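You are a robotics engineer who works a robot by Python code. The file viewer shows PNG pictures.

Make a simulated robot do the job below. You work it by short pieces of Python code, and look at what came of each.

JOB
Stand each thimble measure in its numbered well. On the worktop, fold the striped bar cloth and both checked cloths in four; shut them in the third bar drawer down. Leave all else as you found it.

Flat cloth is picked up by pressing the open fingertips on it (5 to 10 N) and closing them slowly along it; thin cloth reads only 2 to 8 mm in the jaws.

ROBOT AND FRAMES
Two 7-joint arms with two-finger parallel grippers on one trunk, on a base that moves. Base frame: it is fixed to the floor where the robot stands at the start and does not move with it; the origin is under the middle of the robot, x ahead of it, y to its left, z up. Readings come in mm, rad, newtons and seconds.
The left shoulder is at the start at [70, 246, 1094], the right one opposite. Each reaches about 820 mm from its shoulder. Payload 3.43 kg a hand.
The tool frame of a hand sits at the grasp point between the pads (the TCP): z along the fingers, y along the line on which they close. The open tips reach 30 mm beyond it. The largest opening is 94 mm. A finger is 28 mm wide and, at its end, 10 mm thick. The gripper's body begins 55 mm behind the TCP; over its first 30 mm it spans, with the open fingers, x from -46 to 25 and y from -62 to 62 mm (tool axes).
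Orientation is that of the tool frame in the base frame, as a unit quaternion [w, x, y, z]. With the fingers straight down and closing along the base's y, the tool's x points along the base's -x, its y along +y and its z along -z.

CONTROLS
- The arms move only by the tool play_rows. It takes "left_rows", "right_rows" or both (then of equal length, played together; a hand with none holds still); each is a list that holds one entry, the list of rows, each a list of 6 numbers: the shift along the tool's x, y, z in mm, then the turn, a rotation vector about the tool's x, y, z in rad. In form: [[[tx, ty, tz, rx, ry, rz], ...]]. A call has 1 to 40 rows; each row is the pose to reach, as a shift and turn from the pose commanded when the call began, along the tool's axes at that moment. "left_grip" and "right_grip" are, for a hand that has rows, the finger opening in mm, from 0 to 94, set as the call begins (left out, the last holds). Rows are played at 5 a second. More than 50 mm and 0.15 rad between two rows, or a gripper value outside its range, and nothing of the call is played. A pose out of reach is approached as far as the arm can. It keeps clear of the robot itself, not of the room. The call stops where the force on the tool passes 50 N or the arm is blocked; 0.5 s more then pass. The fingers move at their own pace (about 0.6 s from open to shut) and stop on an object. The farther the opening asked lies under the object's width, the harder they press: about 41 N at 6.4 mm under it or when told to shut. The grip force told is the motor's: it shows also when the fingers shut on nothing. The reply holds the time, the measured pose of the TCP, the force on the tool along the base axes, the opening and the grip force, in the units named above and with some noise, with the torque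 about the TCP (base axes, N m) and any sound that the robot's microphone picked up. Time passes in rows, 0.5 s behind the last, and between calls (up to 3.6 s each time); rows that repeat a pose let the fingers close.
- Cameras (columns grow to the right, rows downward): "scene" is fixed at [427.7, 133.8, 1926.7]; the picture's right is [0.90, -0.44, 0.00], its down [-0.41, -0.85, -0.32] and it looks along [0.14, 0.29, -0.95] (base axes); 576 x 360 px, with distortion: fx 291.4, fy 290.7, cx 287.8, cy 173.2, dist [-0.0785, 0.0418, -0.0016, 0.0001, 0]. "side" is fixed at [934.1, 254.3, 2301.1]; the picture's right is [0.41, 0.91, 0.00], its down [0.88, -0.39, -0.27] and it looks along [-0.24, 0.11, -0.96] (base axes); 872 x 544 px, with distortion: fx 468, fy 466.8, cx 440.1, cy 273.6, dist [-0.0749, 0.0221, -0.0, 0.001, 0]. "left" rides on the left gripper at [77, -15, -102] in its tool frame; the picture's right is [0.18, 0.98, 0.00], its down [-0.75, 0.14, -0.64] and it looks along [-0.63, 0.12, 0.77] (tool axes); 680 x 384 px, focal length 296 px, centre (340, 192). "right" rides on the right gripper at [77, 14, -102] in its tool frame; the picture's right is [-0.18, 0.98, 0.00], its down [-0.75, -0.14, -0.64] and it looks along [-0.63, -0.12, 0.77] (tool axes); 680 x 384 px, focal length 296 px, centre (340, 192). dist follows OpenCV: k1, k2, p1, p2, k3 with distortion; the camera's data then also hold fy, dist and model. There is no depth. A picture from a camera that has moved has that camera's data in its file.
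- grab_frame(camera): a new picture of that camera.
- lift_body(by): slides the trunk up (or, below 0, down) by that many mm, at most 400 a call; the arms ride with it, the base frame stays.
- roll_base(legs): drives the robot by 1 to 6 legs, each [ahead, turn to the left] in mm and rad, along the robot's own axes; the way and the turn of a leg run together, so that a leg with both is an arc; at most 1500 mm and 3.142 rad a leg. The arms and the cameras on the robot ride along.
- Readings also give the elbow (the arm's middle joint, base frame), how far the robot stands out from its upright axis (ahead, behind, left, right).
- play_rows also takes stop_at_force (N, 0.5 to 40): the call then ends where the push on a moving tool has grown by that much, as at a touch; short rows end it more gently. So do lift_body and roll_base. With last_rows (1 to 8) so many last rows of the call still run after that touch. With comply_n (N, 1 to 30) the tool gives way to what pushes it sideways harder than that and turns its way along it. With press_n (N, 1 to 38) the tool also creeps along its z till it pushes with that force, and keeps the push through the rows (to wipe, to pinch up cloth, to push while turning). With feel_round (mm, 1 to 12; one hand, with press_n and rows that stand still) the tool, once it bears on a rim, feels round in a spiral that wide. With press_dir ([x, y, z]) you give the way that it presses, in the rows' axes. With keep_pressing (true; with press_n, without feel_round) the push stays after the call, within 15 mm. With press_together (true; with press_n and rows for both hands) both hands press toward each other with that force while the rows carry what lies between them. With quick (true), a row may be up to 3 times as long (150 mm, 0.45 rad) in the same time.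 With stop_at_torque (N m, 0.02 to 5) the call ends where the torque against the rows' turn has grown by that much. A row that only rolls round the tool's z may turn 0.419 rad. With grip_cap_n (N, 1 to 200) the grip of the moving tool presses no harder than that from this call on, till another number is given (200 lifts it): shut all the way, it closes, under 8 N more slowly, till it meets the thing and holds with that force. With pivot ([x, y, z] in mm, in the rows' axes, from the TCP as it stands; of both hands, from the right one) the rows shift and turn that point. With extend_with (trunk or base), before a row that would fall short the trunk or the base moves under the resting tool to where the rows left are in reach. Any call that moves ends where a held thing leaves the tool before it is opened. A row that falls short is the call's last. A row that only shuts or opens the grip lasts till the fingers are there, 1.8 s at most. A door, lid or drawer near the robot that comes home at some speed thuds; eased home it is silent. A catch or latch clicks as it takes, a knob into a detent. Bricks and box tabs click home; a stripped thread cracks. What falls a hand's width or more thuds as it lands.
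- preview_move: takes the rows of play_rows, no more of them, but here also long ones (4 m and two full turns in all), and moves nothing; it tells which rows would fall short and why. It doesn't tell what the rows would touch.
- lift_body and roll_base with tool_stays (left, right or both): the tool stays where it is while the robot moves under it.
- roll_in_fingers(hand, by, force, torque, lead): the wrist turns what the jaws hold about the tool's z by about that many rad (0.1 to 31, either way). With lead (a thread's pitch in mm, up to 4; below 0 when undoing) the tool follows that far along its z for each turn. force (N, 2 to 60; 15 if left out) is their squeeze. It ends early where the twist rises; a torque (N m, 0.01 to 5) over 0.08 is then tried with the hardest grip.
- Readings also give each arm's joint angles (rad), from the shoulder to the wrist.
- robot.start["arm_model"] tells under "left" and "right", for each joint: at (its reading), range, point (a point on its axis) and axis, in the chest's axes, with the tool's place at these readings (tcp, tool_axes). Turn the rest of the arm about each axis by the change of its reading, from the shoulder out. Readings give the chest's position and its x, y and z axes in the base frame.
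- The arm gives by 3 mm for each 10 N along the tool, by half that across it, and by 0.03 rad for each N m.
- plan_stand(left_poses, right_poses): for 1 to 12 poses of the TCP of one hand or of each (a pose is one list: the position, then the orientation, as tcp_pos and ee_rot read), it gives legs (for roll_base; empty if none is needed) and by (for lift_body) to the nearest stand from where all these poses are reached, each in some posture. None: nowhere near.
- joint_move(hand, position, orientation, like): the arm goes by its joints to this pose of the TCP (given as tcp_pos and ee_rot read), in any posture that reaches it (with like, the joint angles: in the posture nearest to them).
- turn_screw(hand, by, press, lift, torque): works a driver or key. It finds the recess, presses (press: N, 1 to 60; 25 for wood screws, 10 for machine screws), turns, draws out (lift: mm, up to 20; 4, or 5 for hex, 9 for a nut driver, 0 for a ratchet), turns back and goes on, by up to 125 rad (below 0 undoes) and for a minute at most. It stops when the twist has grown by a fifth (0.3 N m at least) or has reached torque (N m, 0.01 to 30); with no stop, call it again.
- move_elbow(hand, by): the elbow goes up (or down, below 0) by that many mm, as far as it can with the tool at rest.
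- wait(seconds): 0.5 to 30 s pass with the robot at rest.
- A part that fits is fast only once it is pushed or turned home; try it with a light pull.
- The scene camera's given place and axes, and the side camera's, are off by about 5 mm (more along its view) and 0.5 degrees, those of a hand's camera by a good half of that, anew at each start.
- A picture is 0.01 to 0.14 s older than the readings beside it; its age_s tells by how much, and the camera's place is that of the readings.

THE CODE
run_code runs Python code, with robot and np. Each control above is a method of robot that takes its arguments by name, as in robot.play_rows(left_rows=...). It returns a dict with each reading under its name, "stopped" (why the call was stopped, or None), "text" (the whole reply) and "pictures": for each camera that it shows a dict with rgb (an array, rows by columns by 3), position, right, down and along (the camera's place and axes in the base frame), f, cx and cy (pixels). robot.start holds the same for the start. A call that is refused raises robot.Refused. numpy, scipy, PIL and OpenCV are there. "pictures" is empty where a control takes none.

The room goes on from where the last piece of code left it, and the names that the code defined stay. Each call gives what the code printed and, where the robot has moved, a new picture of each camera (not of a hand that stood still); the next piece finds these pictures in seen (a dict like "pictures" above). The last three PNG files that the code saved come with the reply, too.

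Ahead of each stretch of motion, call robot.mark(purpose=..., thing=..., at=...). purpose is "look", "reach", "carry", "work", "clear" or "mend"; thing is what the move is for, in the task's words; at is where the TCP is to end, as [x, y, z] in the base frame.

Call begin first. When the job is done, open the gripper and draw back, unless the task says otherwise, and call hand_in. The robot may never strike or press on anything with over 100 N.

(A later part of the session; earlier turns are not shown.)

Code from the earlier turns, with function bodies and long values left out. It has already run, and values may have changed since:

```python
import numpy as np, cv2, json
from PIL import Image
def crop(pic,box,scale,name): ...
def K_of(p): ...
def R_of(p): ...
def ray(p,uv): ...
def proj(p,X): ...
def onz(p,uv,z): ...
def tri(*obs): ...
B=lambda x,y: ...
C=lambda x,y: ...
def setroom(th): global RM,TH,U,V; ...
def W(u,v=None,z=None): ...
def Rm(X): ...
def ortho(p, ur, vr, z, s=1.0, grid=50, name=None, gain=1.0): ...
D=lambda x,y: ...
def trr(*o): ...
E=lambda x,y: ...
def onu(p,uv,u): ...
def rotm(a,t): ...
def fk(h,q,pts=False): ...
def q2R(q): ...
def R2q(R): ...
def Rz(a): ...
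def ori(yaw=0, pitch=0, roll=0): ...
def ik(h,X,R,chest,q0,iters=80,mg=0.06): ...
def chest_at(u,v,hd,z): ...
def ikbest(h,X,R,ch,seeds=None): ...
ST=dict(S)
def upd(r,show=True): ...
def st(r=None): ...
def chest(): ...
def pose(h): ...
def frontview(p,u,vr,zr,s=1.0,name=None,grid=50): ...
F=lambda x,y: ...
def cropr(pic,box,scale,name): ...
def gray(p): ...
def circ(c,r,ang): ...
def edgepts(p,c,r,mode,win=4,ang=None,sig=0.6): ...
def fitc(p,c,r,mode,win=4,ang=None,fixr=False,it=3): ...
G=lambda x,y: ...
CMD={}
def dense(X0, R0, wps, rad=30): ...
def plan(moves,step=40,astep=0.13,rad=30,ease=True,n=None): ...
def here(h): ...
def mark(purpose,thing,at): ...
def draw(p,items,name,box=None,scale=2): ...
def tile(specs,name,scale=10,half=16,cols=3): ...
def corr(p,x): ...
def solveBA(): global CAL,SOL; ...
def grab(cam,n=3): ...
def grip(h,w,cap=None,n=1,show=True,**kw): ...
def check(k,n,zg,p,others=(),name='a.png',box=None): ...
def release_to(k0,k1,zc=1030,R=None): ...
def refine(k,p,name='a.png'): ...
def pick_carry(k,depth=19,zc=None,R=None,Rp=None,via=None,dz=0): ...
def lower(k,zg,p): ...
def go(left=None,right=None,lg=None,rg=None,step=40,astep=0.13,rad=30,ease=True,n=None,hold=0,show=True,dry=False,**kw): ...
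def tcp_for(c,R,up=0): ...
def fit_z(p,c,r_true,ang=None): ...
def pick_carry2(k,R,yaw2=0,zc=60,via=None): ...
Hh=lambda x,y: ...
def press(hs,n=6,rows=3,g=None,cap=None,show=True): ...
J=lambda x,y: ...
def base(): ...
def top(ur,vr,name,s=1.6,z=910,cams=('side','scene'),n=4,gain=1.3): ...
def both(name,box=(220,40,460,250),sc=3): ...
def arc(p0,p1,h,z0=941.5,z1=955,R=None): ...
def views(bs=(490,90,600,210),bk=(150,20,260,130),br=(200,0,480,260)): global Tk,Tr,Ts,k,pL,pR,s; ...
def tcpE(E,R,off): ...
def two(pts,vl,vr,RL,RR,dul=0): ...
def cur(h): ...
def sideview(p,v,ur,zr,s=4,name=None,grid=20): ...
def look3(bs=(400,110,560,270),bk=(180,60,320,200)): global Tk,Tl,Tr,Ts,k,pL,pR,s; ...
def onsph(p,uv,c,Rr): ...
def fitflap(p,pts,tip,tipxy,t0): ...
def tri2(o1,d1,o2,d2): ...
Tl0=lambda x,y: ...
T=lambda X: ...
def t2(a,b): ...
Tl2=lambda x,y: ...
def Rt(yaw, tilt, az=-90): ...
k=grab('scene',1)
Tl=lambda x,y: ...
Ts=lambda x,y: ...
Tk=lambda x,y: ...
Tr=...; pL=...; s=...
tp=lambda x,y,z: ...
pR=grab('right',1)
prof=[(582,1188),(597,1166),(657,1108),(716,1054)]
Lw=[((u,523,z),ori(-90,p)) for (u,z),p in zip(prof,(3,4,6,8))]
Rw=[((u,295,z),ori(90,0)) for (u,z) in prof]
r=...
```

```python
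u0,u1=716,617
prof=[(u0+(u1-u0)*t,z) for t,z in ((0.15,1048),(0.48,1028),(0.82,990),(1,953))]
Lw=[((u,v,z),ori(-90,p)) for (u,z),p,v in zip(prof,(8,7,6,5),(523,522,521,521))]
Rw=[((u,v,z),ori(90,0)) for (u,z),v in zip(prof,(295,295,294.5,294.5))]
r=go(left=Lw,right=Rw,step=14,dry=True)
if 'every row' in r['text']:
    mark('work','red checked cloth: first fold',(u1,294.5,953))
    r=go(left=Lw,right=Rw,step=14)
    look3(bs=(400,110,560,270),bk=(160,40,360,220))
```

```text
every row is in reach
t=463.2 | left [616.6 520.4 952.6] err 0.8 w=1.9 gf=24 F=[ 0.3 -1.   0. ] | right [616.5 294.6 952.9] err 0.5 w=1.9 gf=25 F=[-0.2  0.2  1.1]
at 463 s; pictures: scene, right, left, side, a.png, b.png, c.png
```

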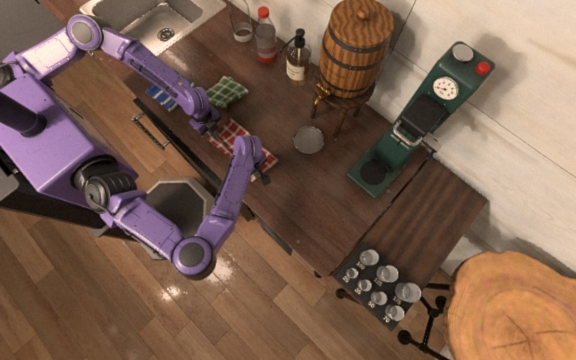

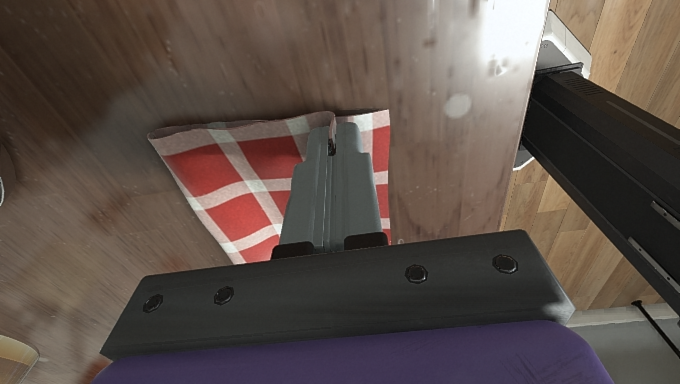

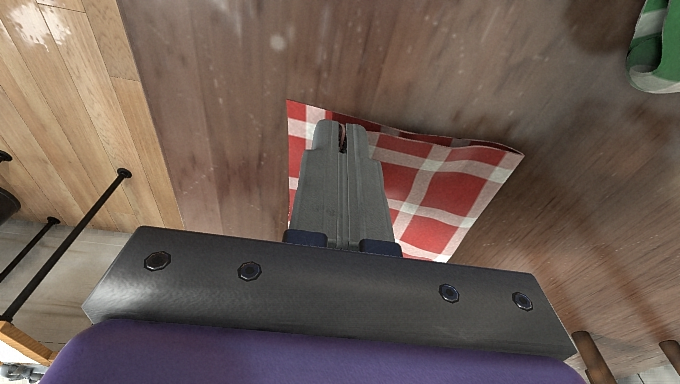

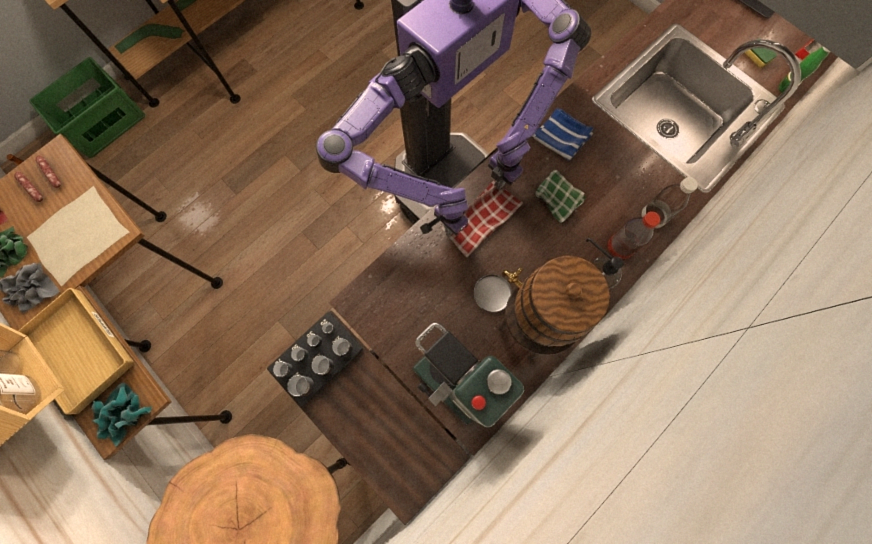

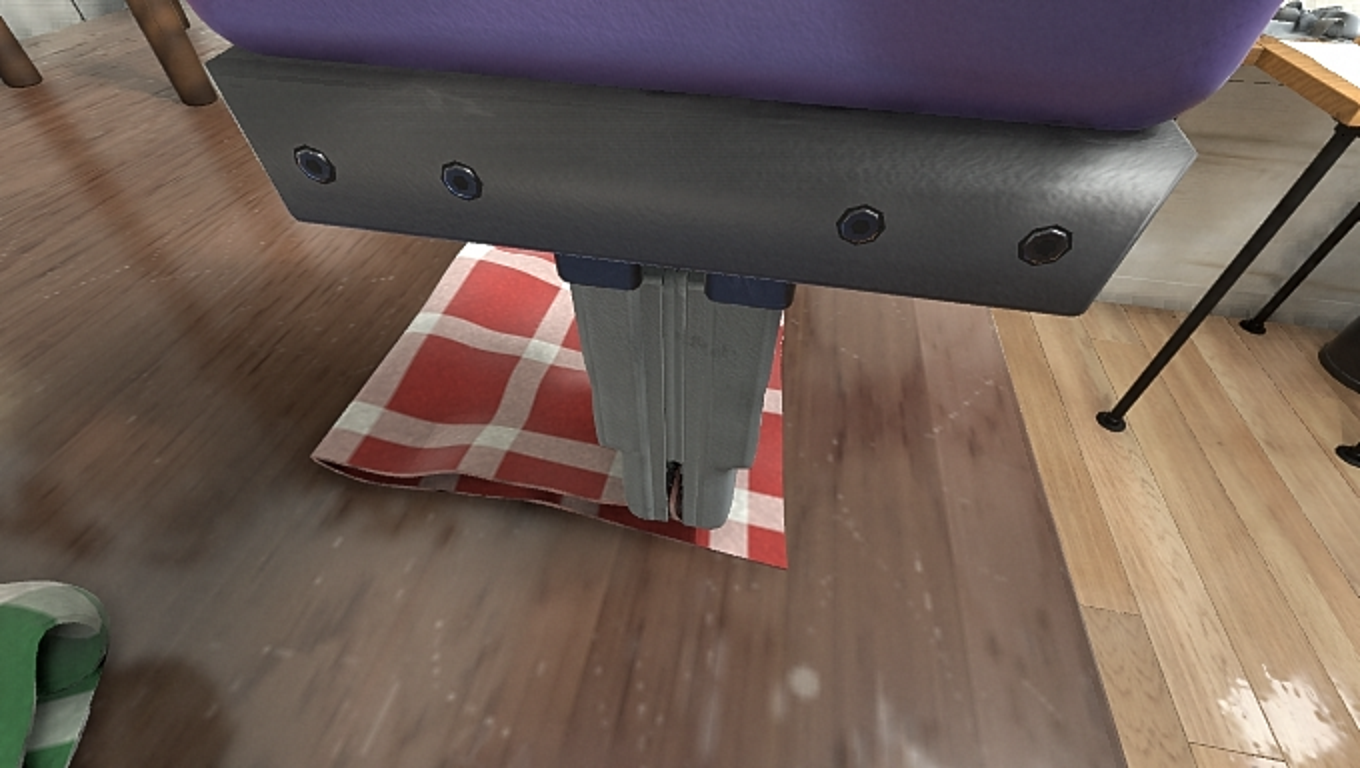

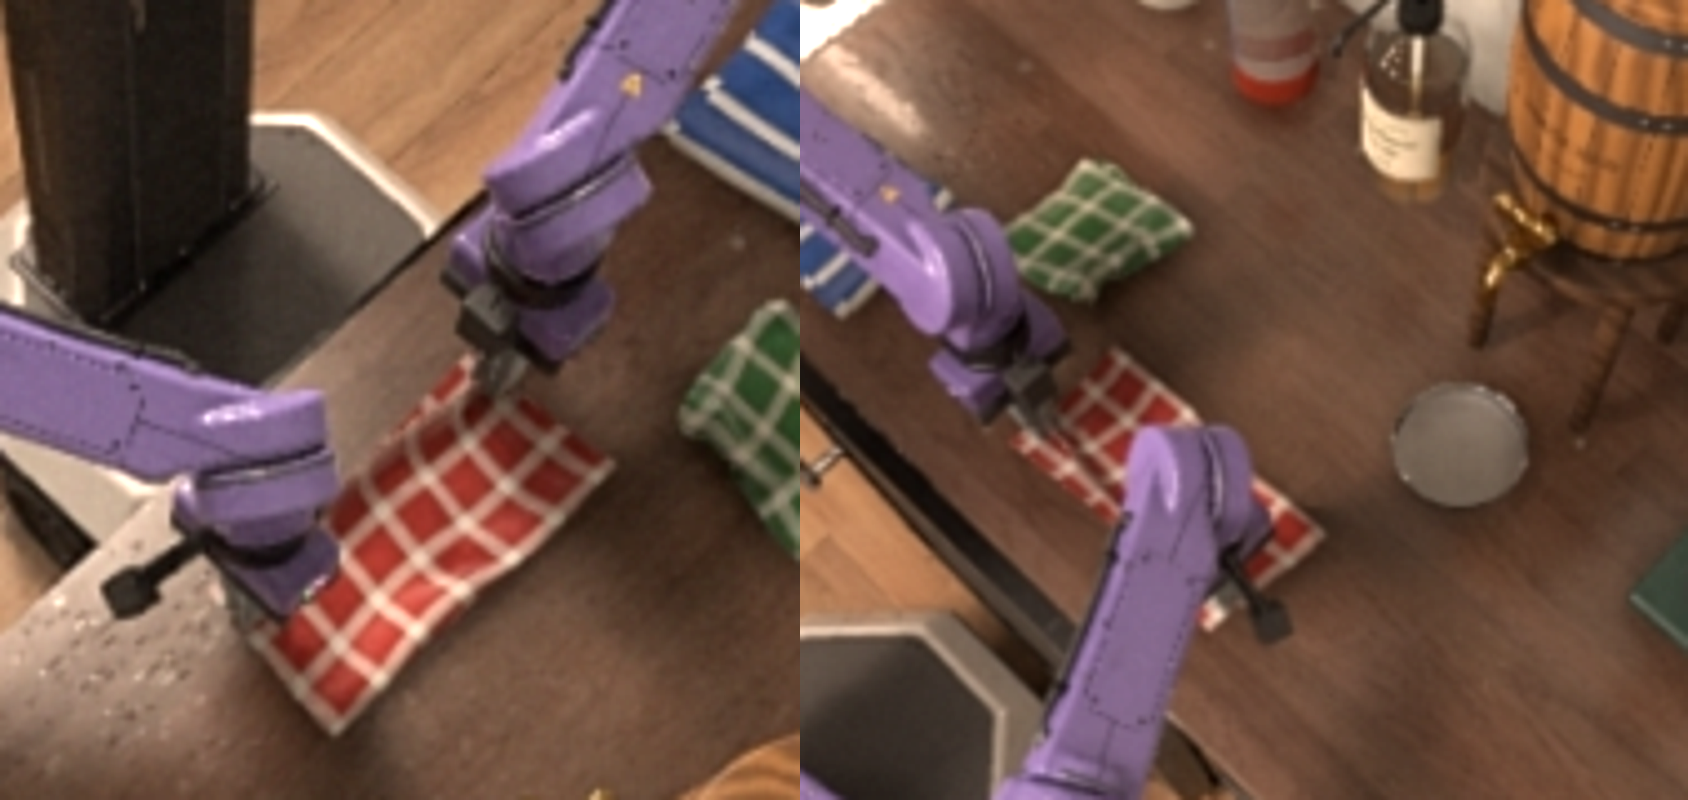

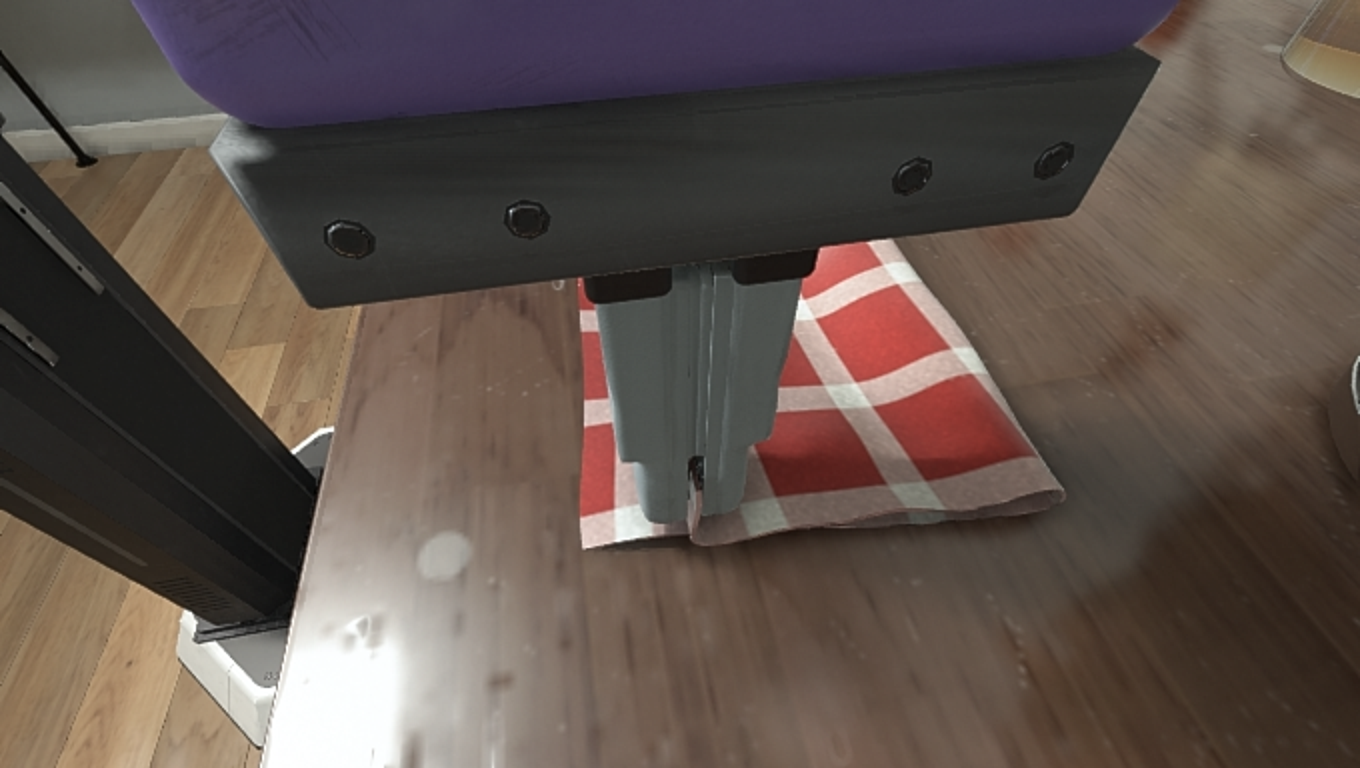

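```python
st()
if here('right')[2]<960 and ST['right_width']<5:
    mark('clear','red checked cloth: let go after the first fold',(615,294,1010))
    r=robot.play_rows(left_rows=[[[0,0,0,0,0,0]]*2],right_rows=[[[0,0,0,0,0,0]]*2],left_grip=46,right_grip=46);upd(r,False)
    Lw=[((615,521,1010),ori(-90,5)),((580,680,1130),ori(-70,5)),((500,1010,1200),ori(-30,0))]
    Rw=[((615,294.5,1010),ori(90,0)),((635,290,1040),ori(50,0)),((650,292,1030),ori(0,0))]
    r=go(left=Lw,right=Rw,dry=True)
    if 'every row' in r['text']:
        r=go(left=Lw,right=Rw)
    pR=grab('right',3);s=grab('side',4);k=grab('scene',4)
    Image.fromarray(np.hstack([ortho(q,(540,760),(240,580),910,2.2,50,None,g) for q,g in ((pR,1),(s,1.3))])).save('a.png')
    Image.fromarray(np.ascontiguousarray(pR['rgb'][::-1,::-1])).resize((1360,768),Image.BICUBIC).save('c.png')
```

```text
t=463.2 stop=None
 left room [616.6 520.4 952.6] w=1.9 gf=24 F=[ 0.3 -1.   0. ] q=[ 1.95 -0.3   1.01  1.32 -0.64 -1.16  0.09]
 right room [616.5 294.6 952.9] w=1.9 gf=25 F=[-0.2  0.2  1.1] q=[ 2.2   1.51  0.75  2.04 -1.13 -1.66 -0.54]
every row is in reach
t=468.1 | left [ 499.6 1009.1 1200.9] err 1.3 w=45.8 gf=0 F=[-0.5 -1.   0.1] | right [ 650.4  291.7 1029.7] err 0.6 w=46.1 gf=0 F=[-0.9  0.7  0.5]
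at 468 s; pictures: scene, right, left, side, a.png, c.png
```

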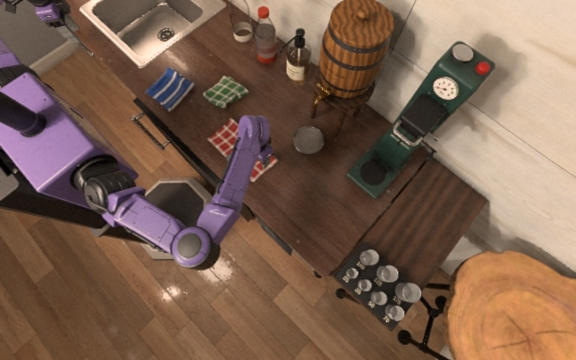

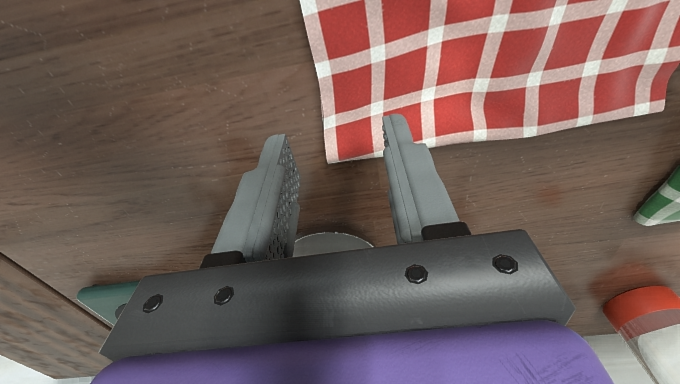

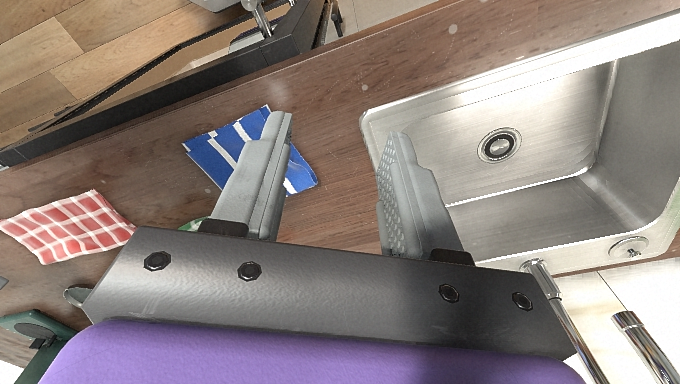

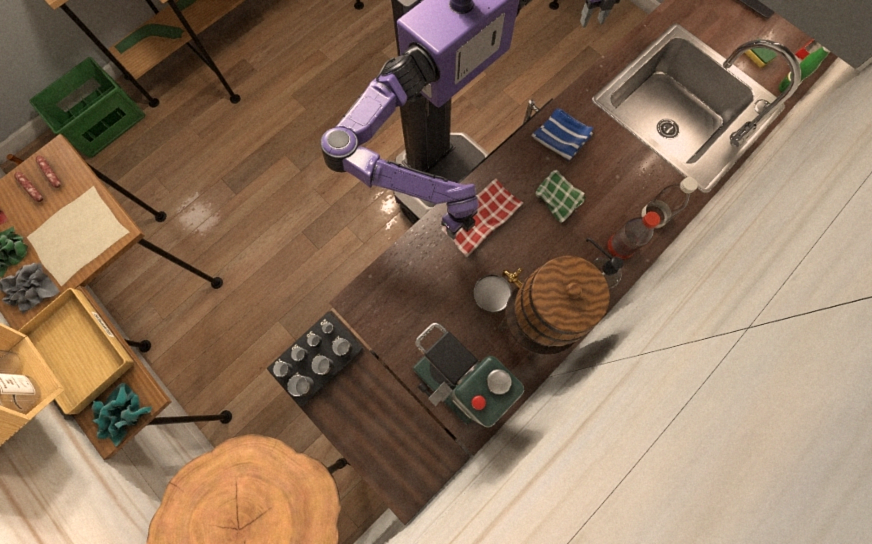

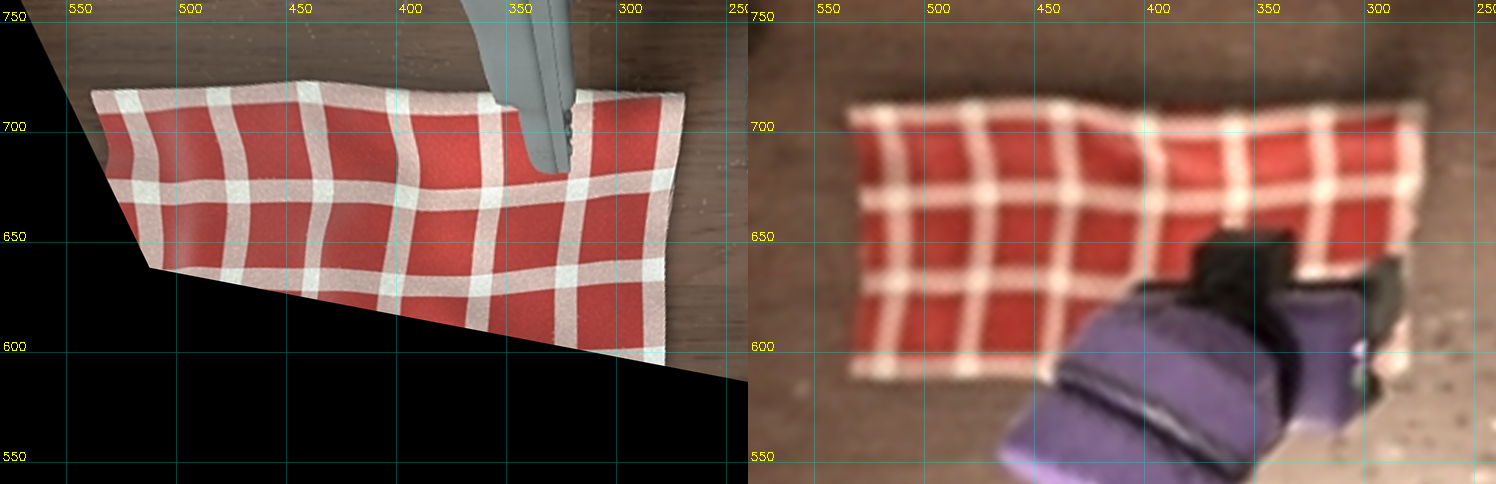

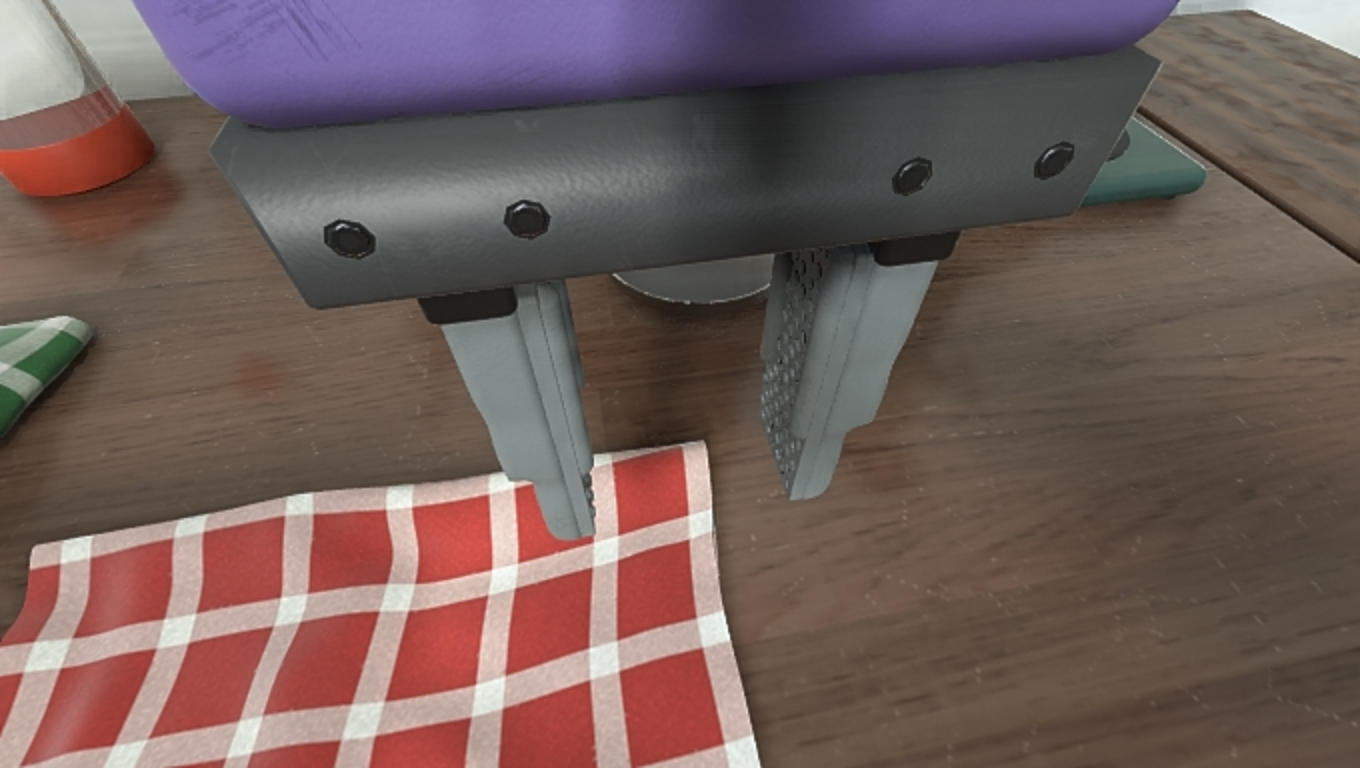

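```python
mark('reach','red checked cloth: right end for the second fold',(647,303.5,942))
r=go(right=[((647,303.5,975),ori(0)),((647,303.5,948),ori(0))],rg=35,step=25)
press(['right'],10,3)
pR0=grab('right',2)
mark('work','red checked cloth: pinch up the right end',(647,303.5,941))
press(['right'],10,4,g=0,cap=25)
pR=grab('right',3)
a=np.ascontiguousarray(pR0['rgb'][::-1,::-1])[130:384,170:510];b=np.ascontiguousarray(pR['rgb'][::-1,::-1])[130:384,170:510]
Image.fromarray(np.hstack([a,b])).resize((1700,635),Image.BICUBIC).save('c.png')
```

```text
t=469.6 | right [646.7 303.7 947.7] err 0.5 w=34.6 gf=0 F=[0.1 0.5 0.9] 
press right t=470.6 None [646.7 303.8 942.4] w 34.6 gf 0.5 F [ 0.4 -1.5  6.5]
press right t=473.0 None [646.8 303.9 942.3] w 2.2 gf 25.1 F [0.7 0.1 9.8]
at 473 s; pictures: scene, right, side, c.png
```

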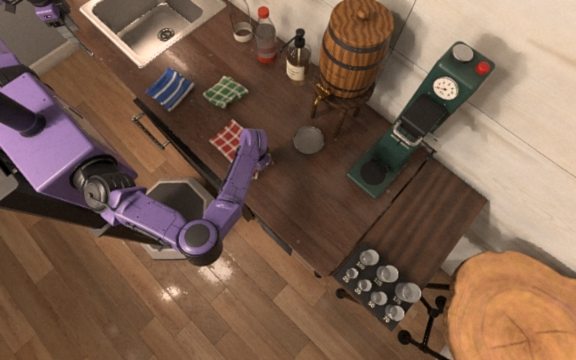

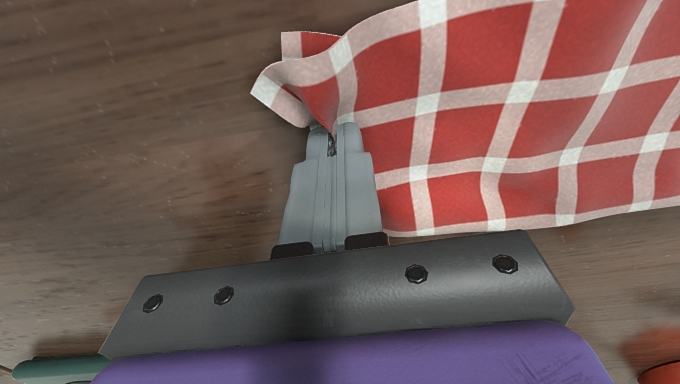

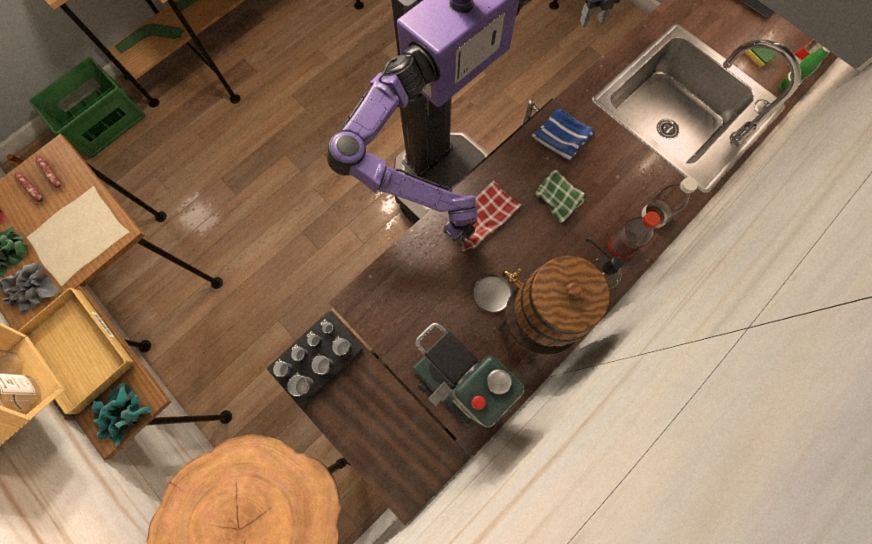

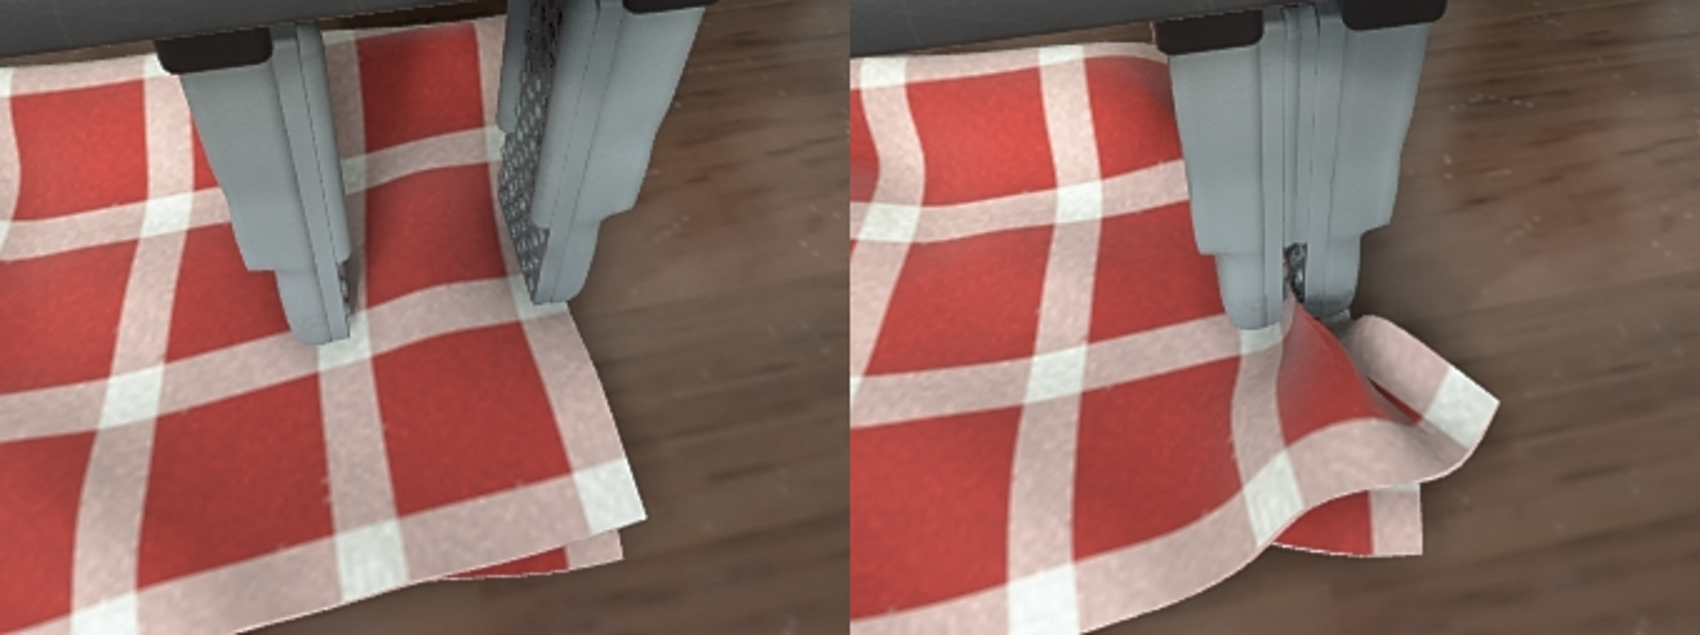

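```python
pR=grab('right',5);s=grab('side',6);k=grab('scene',6)
cropr(pR,(230,10,430,180),6,'c.png')
Image.fromarray(np.hstack([ortho(q,(540,760),(240,580),910,2.2,50,None,g) for q,g in ((s,1.3),(k,1.3))])).save('a.png')
Image.fromarray(np.hstack([ortho(q,(570,730),(250,420),910,4,25,None,g) for q,g in ((pR0,1),(pR,1))])).save('b.png')
```

```text
at 473 s; pictures: c.png, a.png, b.png
```

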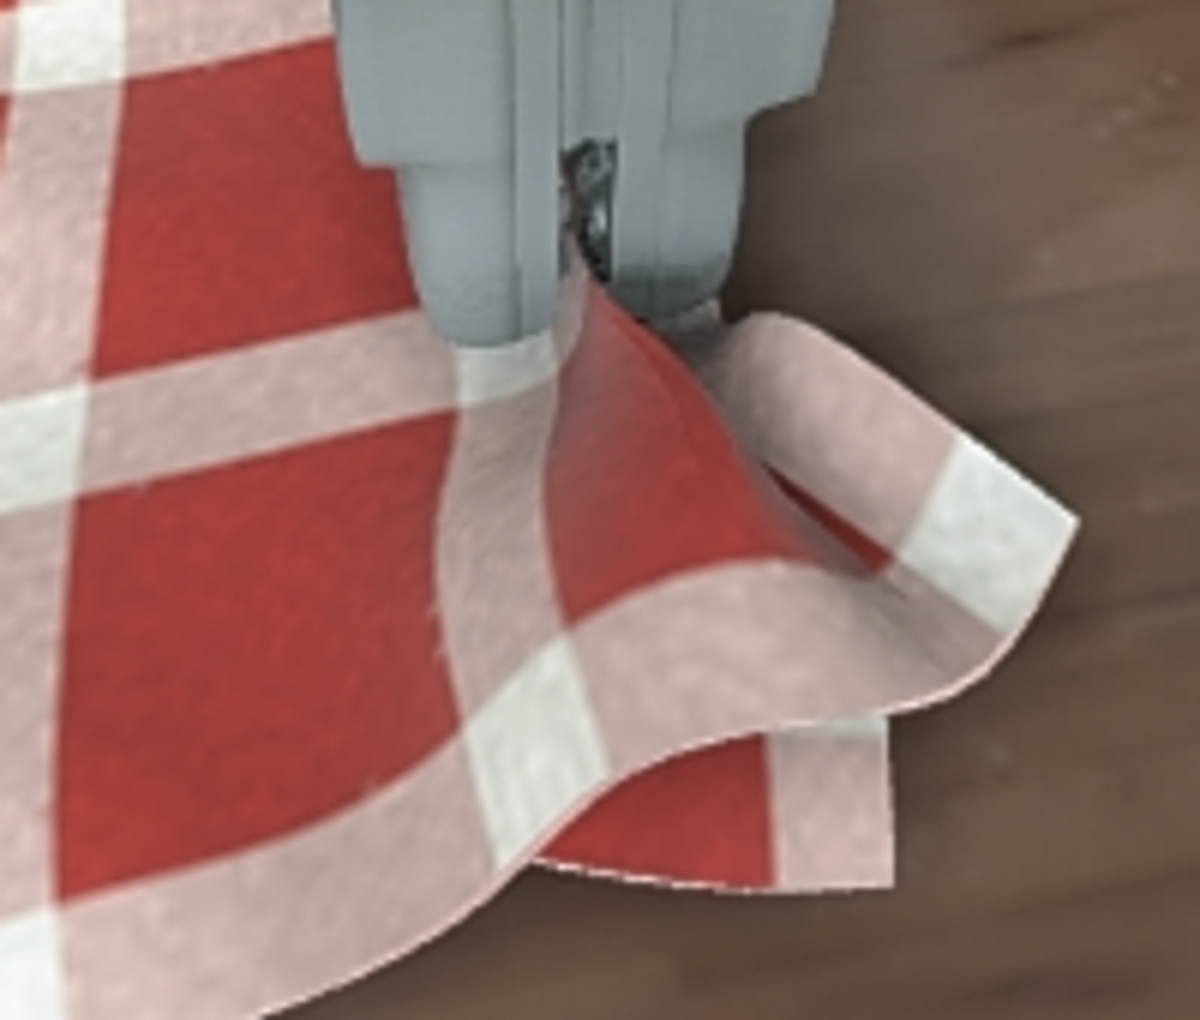

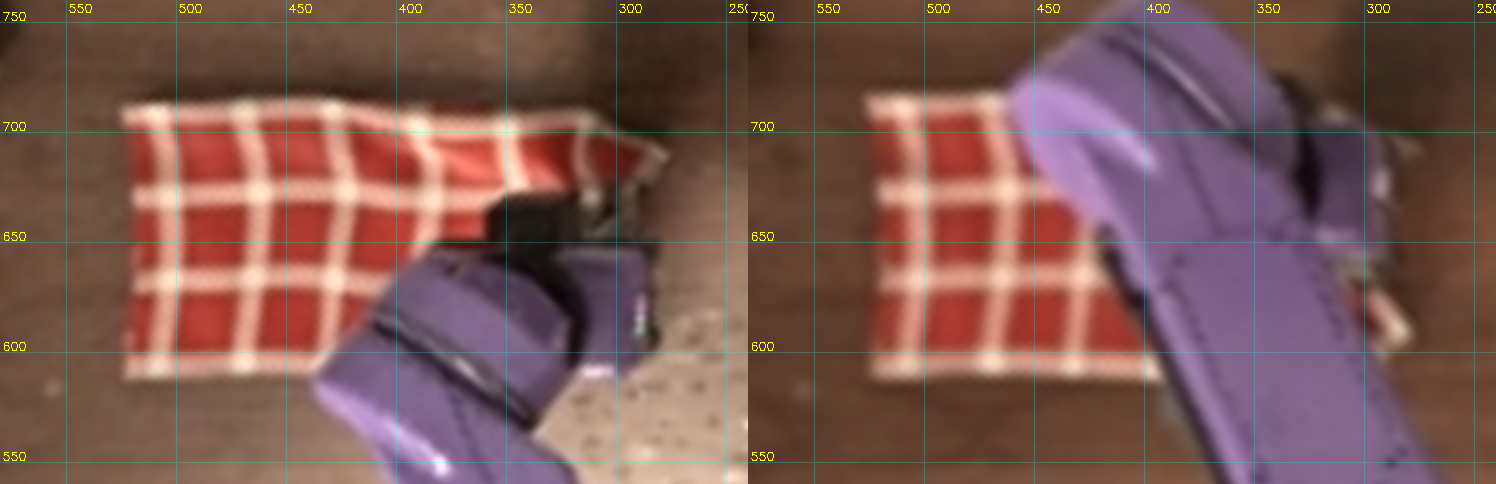

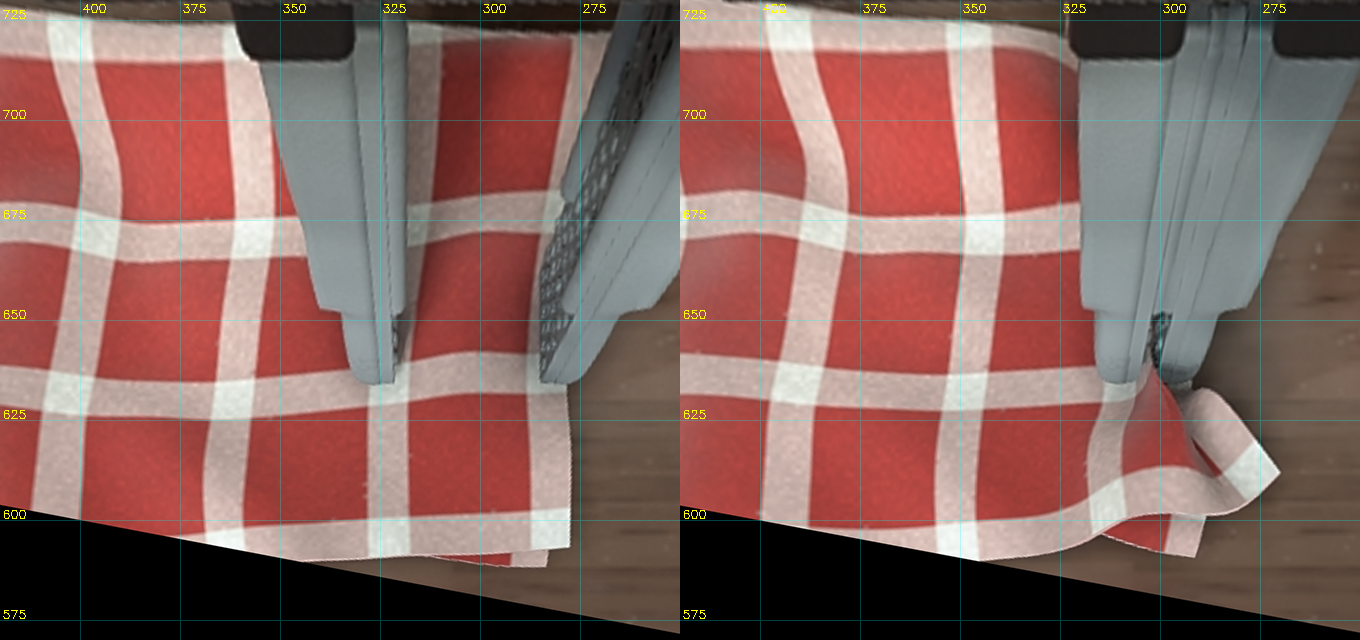

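```python
CMD['right']=(pose('right')[0],ori(0))
mark('work','red checked cloth: second fold',(647,480,953))
r=go(right=[((647,306,960),ori(0)),((647,330,990),ori(0))],step=12)
pR=grab('right',4);s=grab('side',4);k=grab('scene',4)
cropr(pR,(170,0,570,250),3.5,'c.png')
Image.fromarray(np.hstack([ortho(q,(540,760),(240,580),910,2.2,50,None,g) for q,g in ((s,1.3),(k,1.3))])).save('a.png')
```

```text
t=474.7 | right [646.5 329.5 986. ] err 4.1 w=2.2 gf=25 F=[0.2 0.  0.8]
at 475 s; pictures: scene, right, side, c.png, a.png
```

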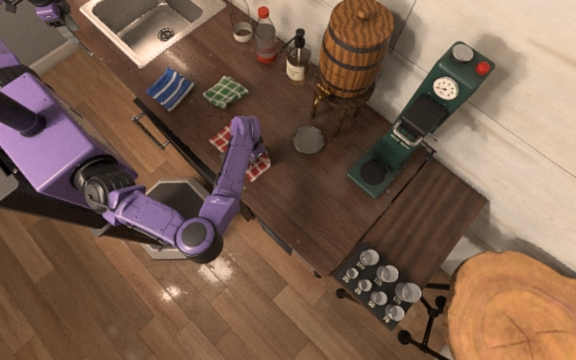

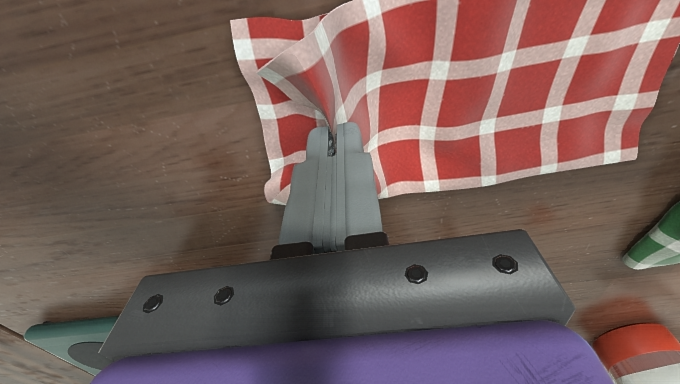

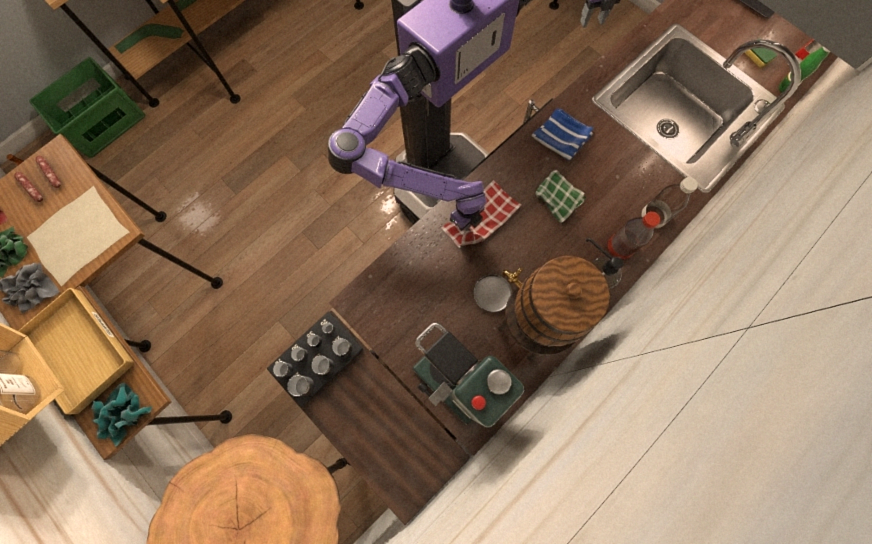

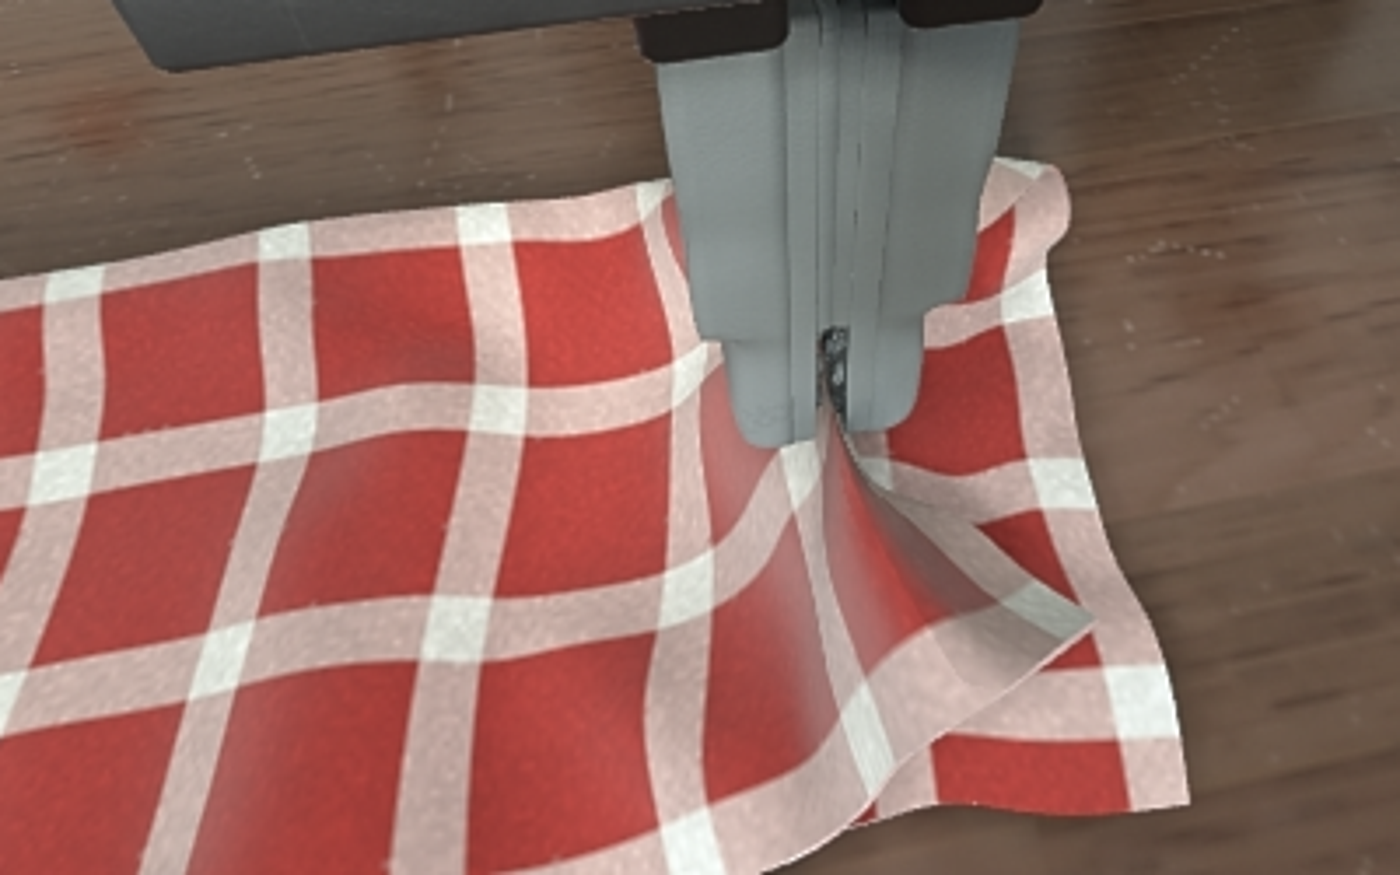

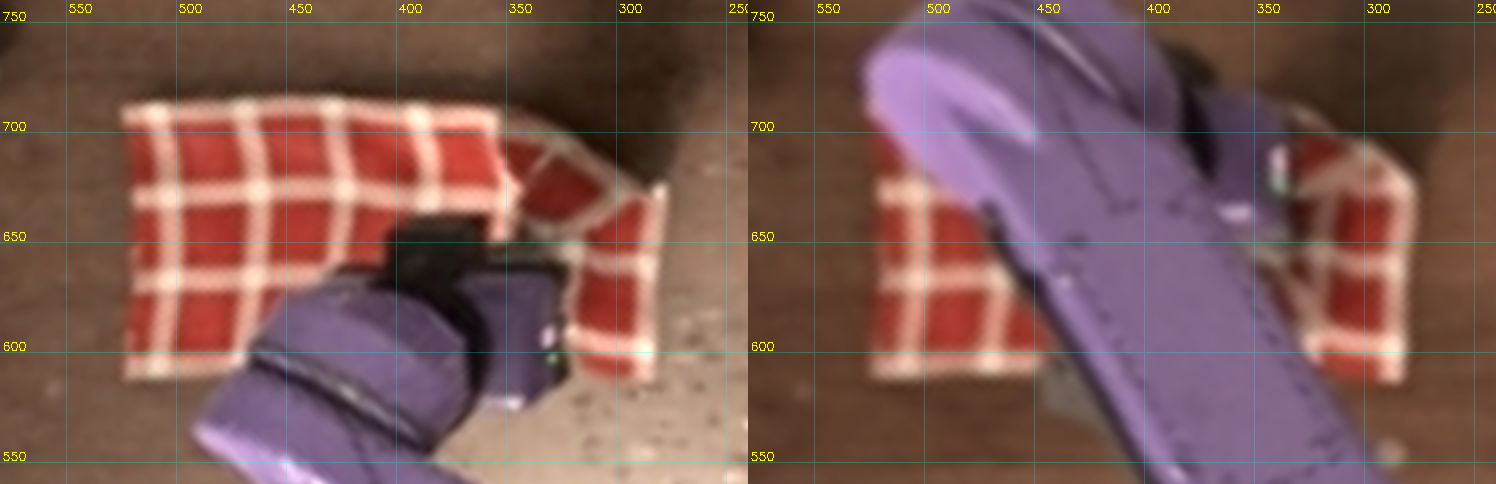

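```python
mark('mend','red checked cloth: lay the top layer back, only one layer was caught',(647,306,951))
r=go(right=[((647,310,968),ori(0)),((647,305,952),ori(0))],step=12)
grip('right',56,n=2)
r=go(right=[((647,308,985),ori(0))],step=20)
pR=grab('right',4);s=grab('side',4);k=grab('scene',4)
cropr(pR,(170,0,570,250),3.5,'c.png')
Image.fromarray(np.hstack([ortho(q,(540,760),(240,580),910,2.2,50,None,g) for q,g in ((s,1.3),(k,1.3))])).save('a.png')
ortho(pR,(570,730),(240,460),910,5,25,'b.png');
```

```text
t=476.1 | right [646.9 305.2 948.6] err 3.4 w=2.2 gf=25 F=[0.1 0.7 1.3] 
grip right t=477.0 None [646.6 304.6 948.2] 56.0 0.0 [0.4 0.9 1.2]
t=478.1 | right [646.6 307.1 980.9] err 4.2 w=56.0 gf=0 F=[-0.   0.2  0.2]
at 478 s; pictures: scene, right, side, c.png, a.png, b.png
```

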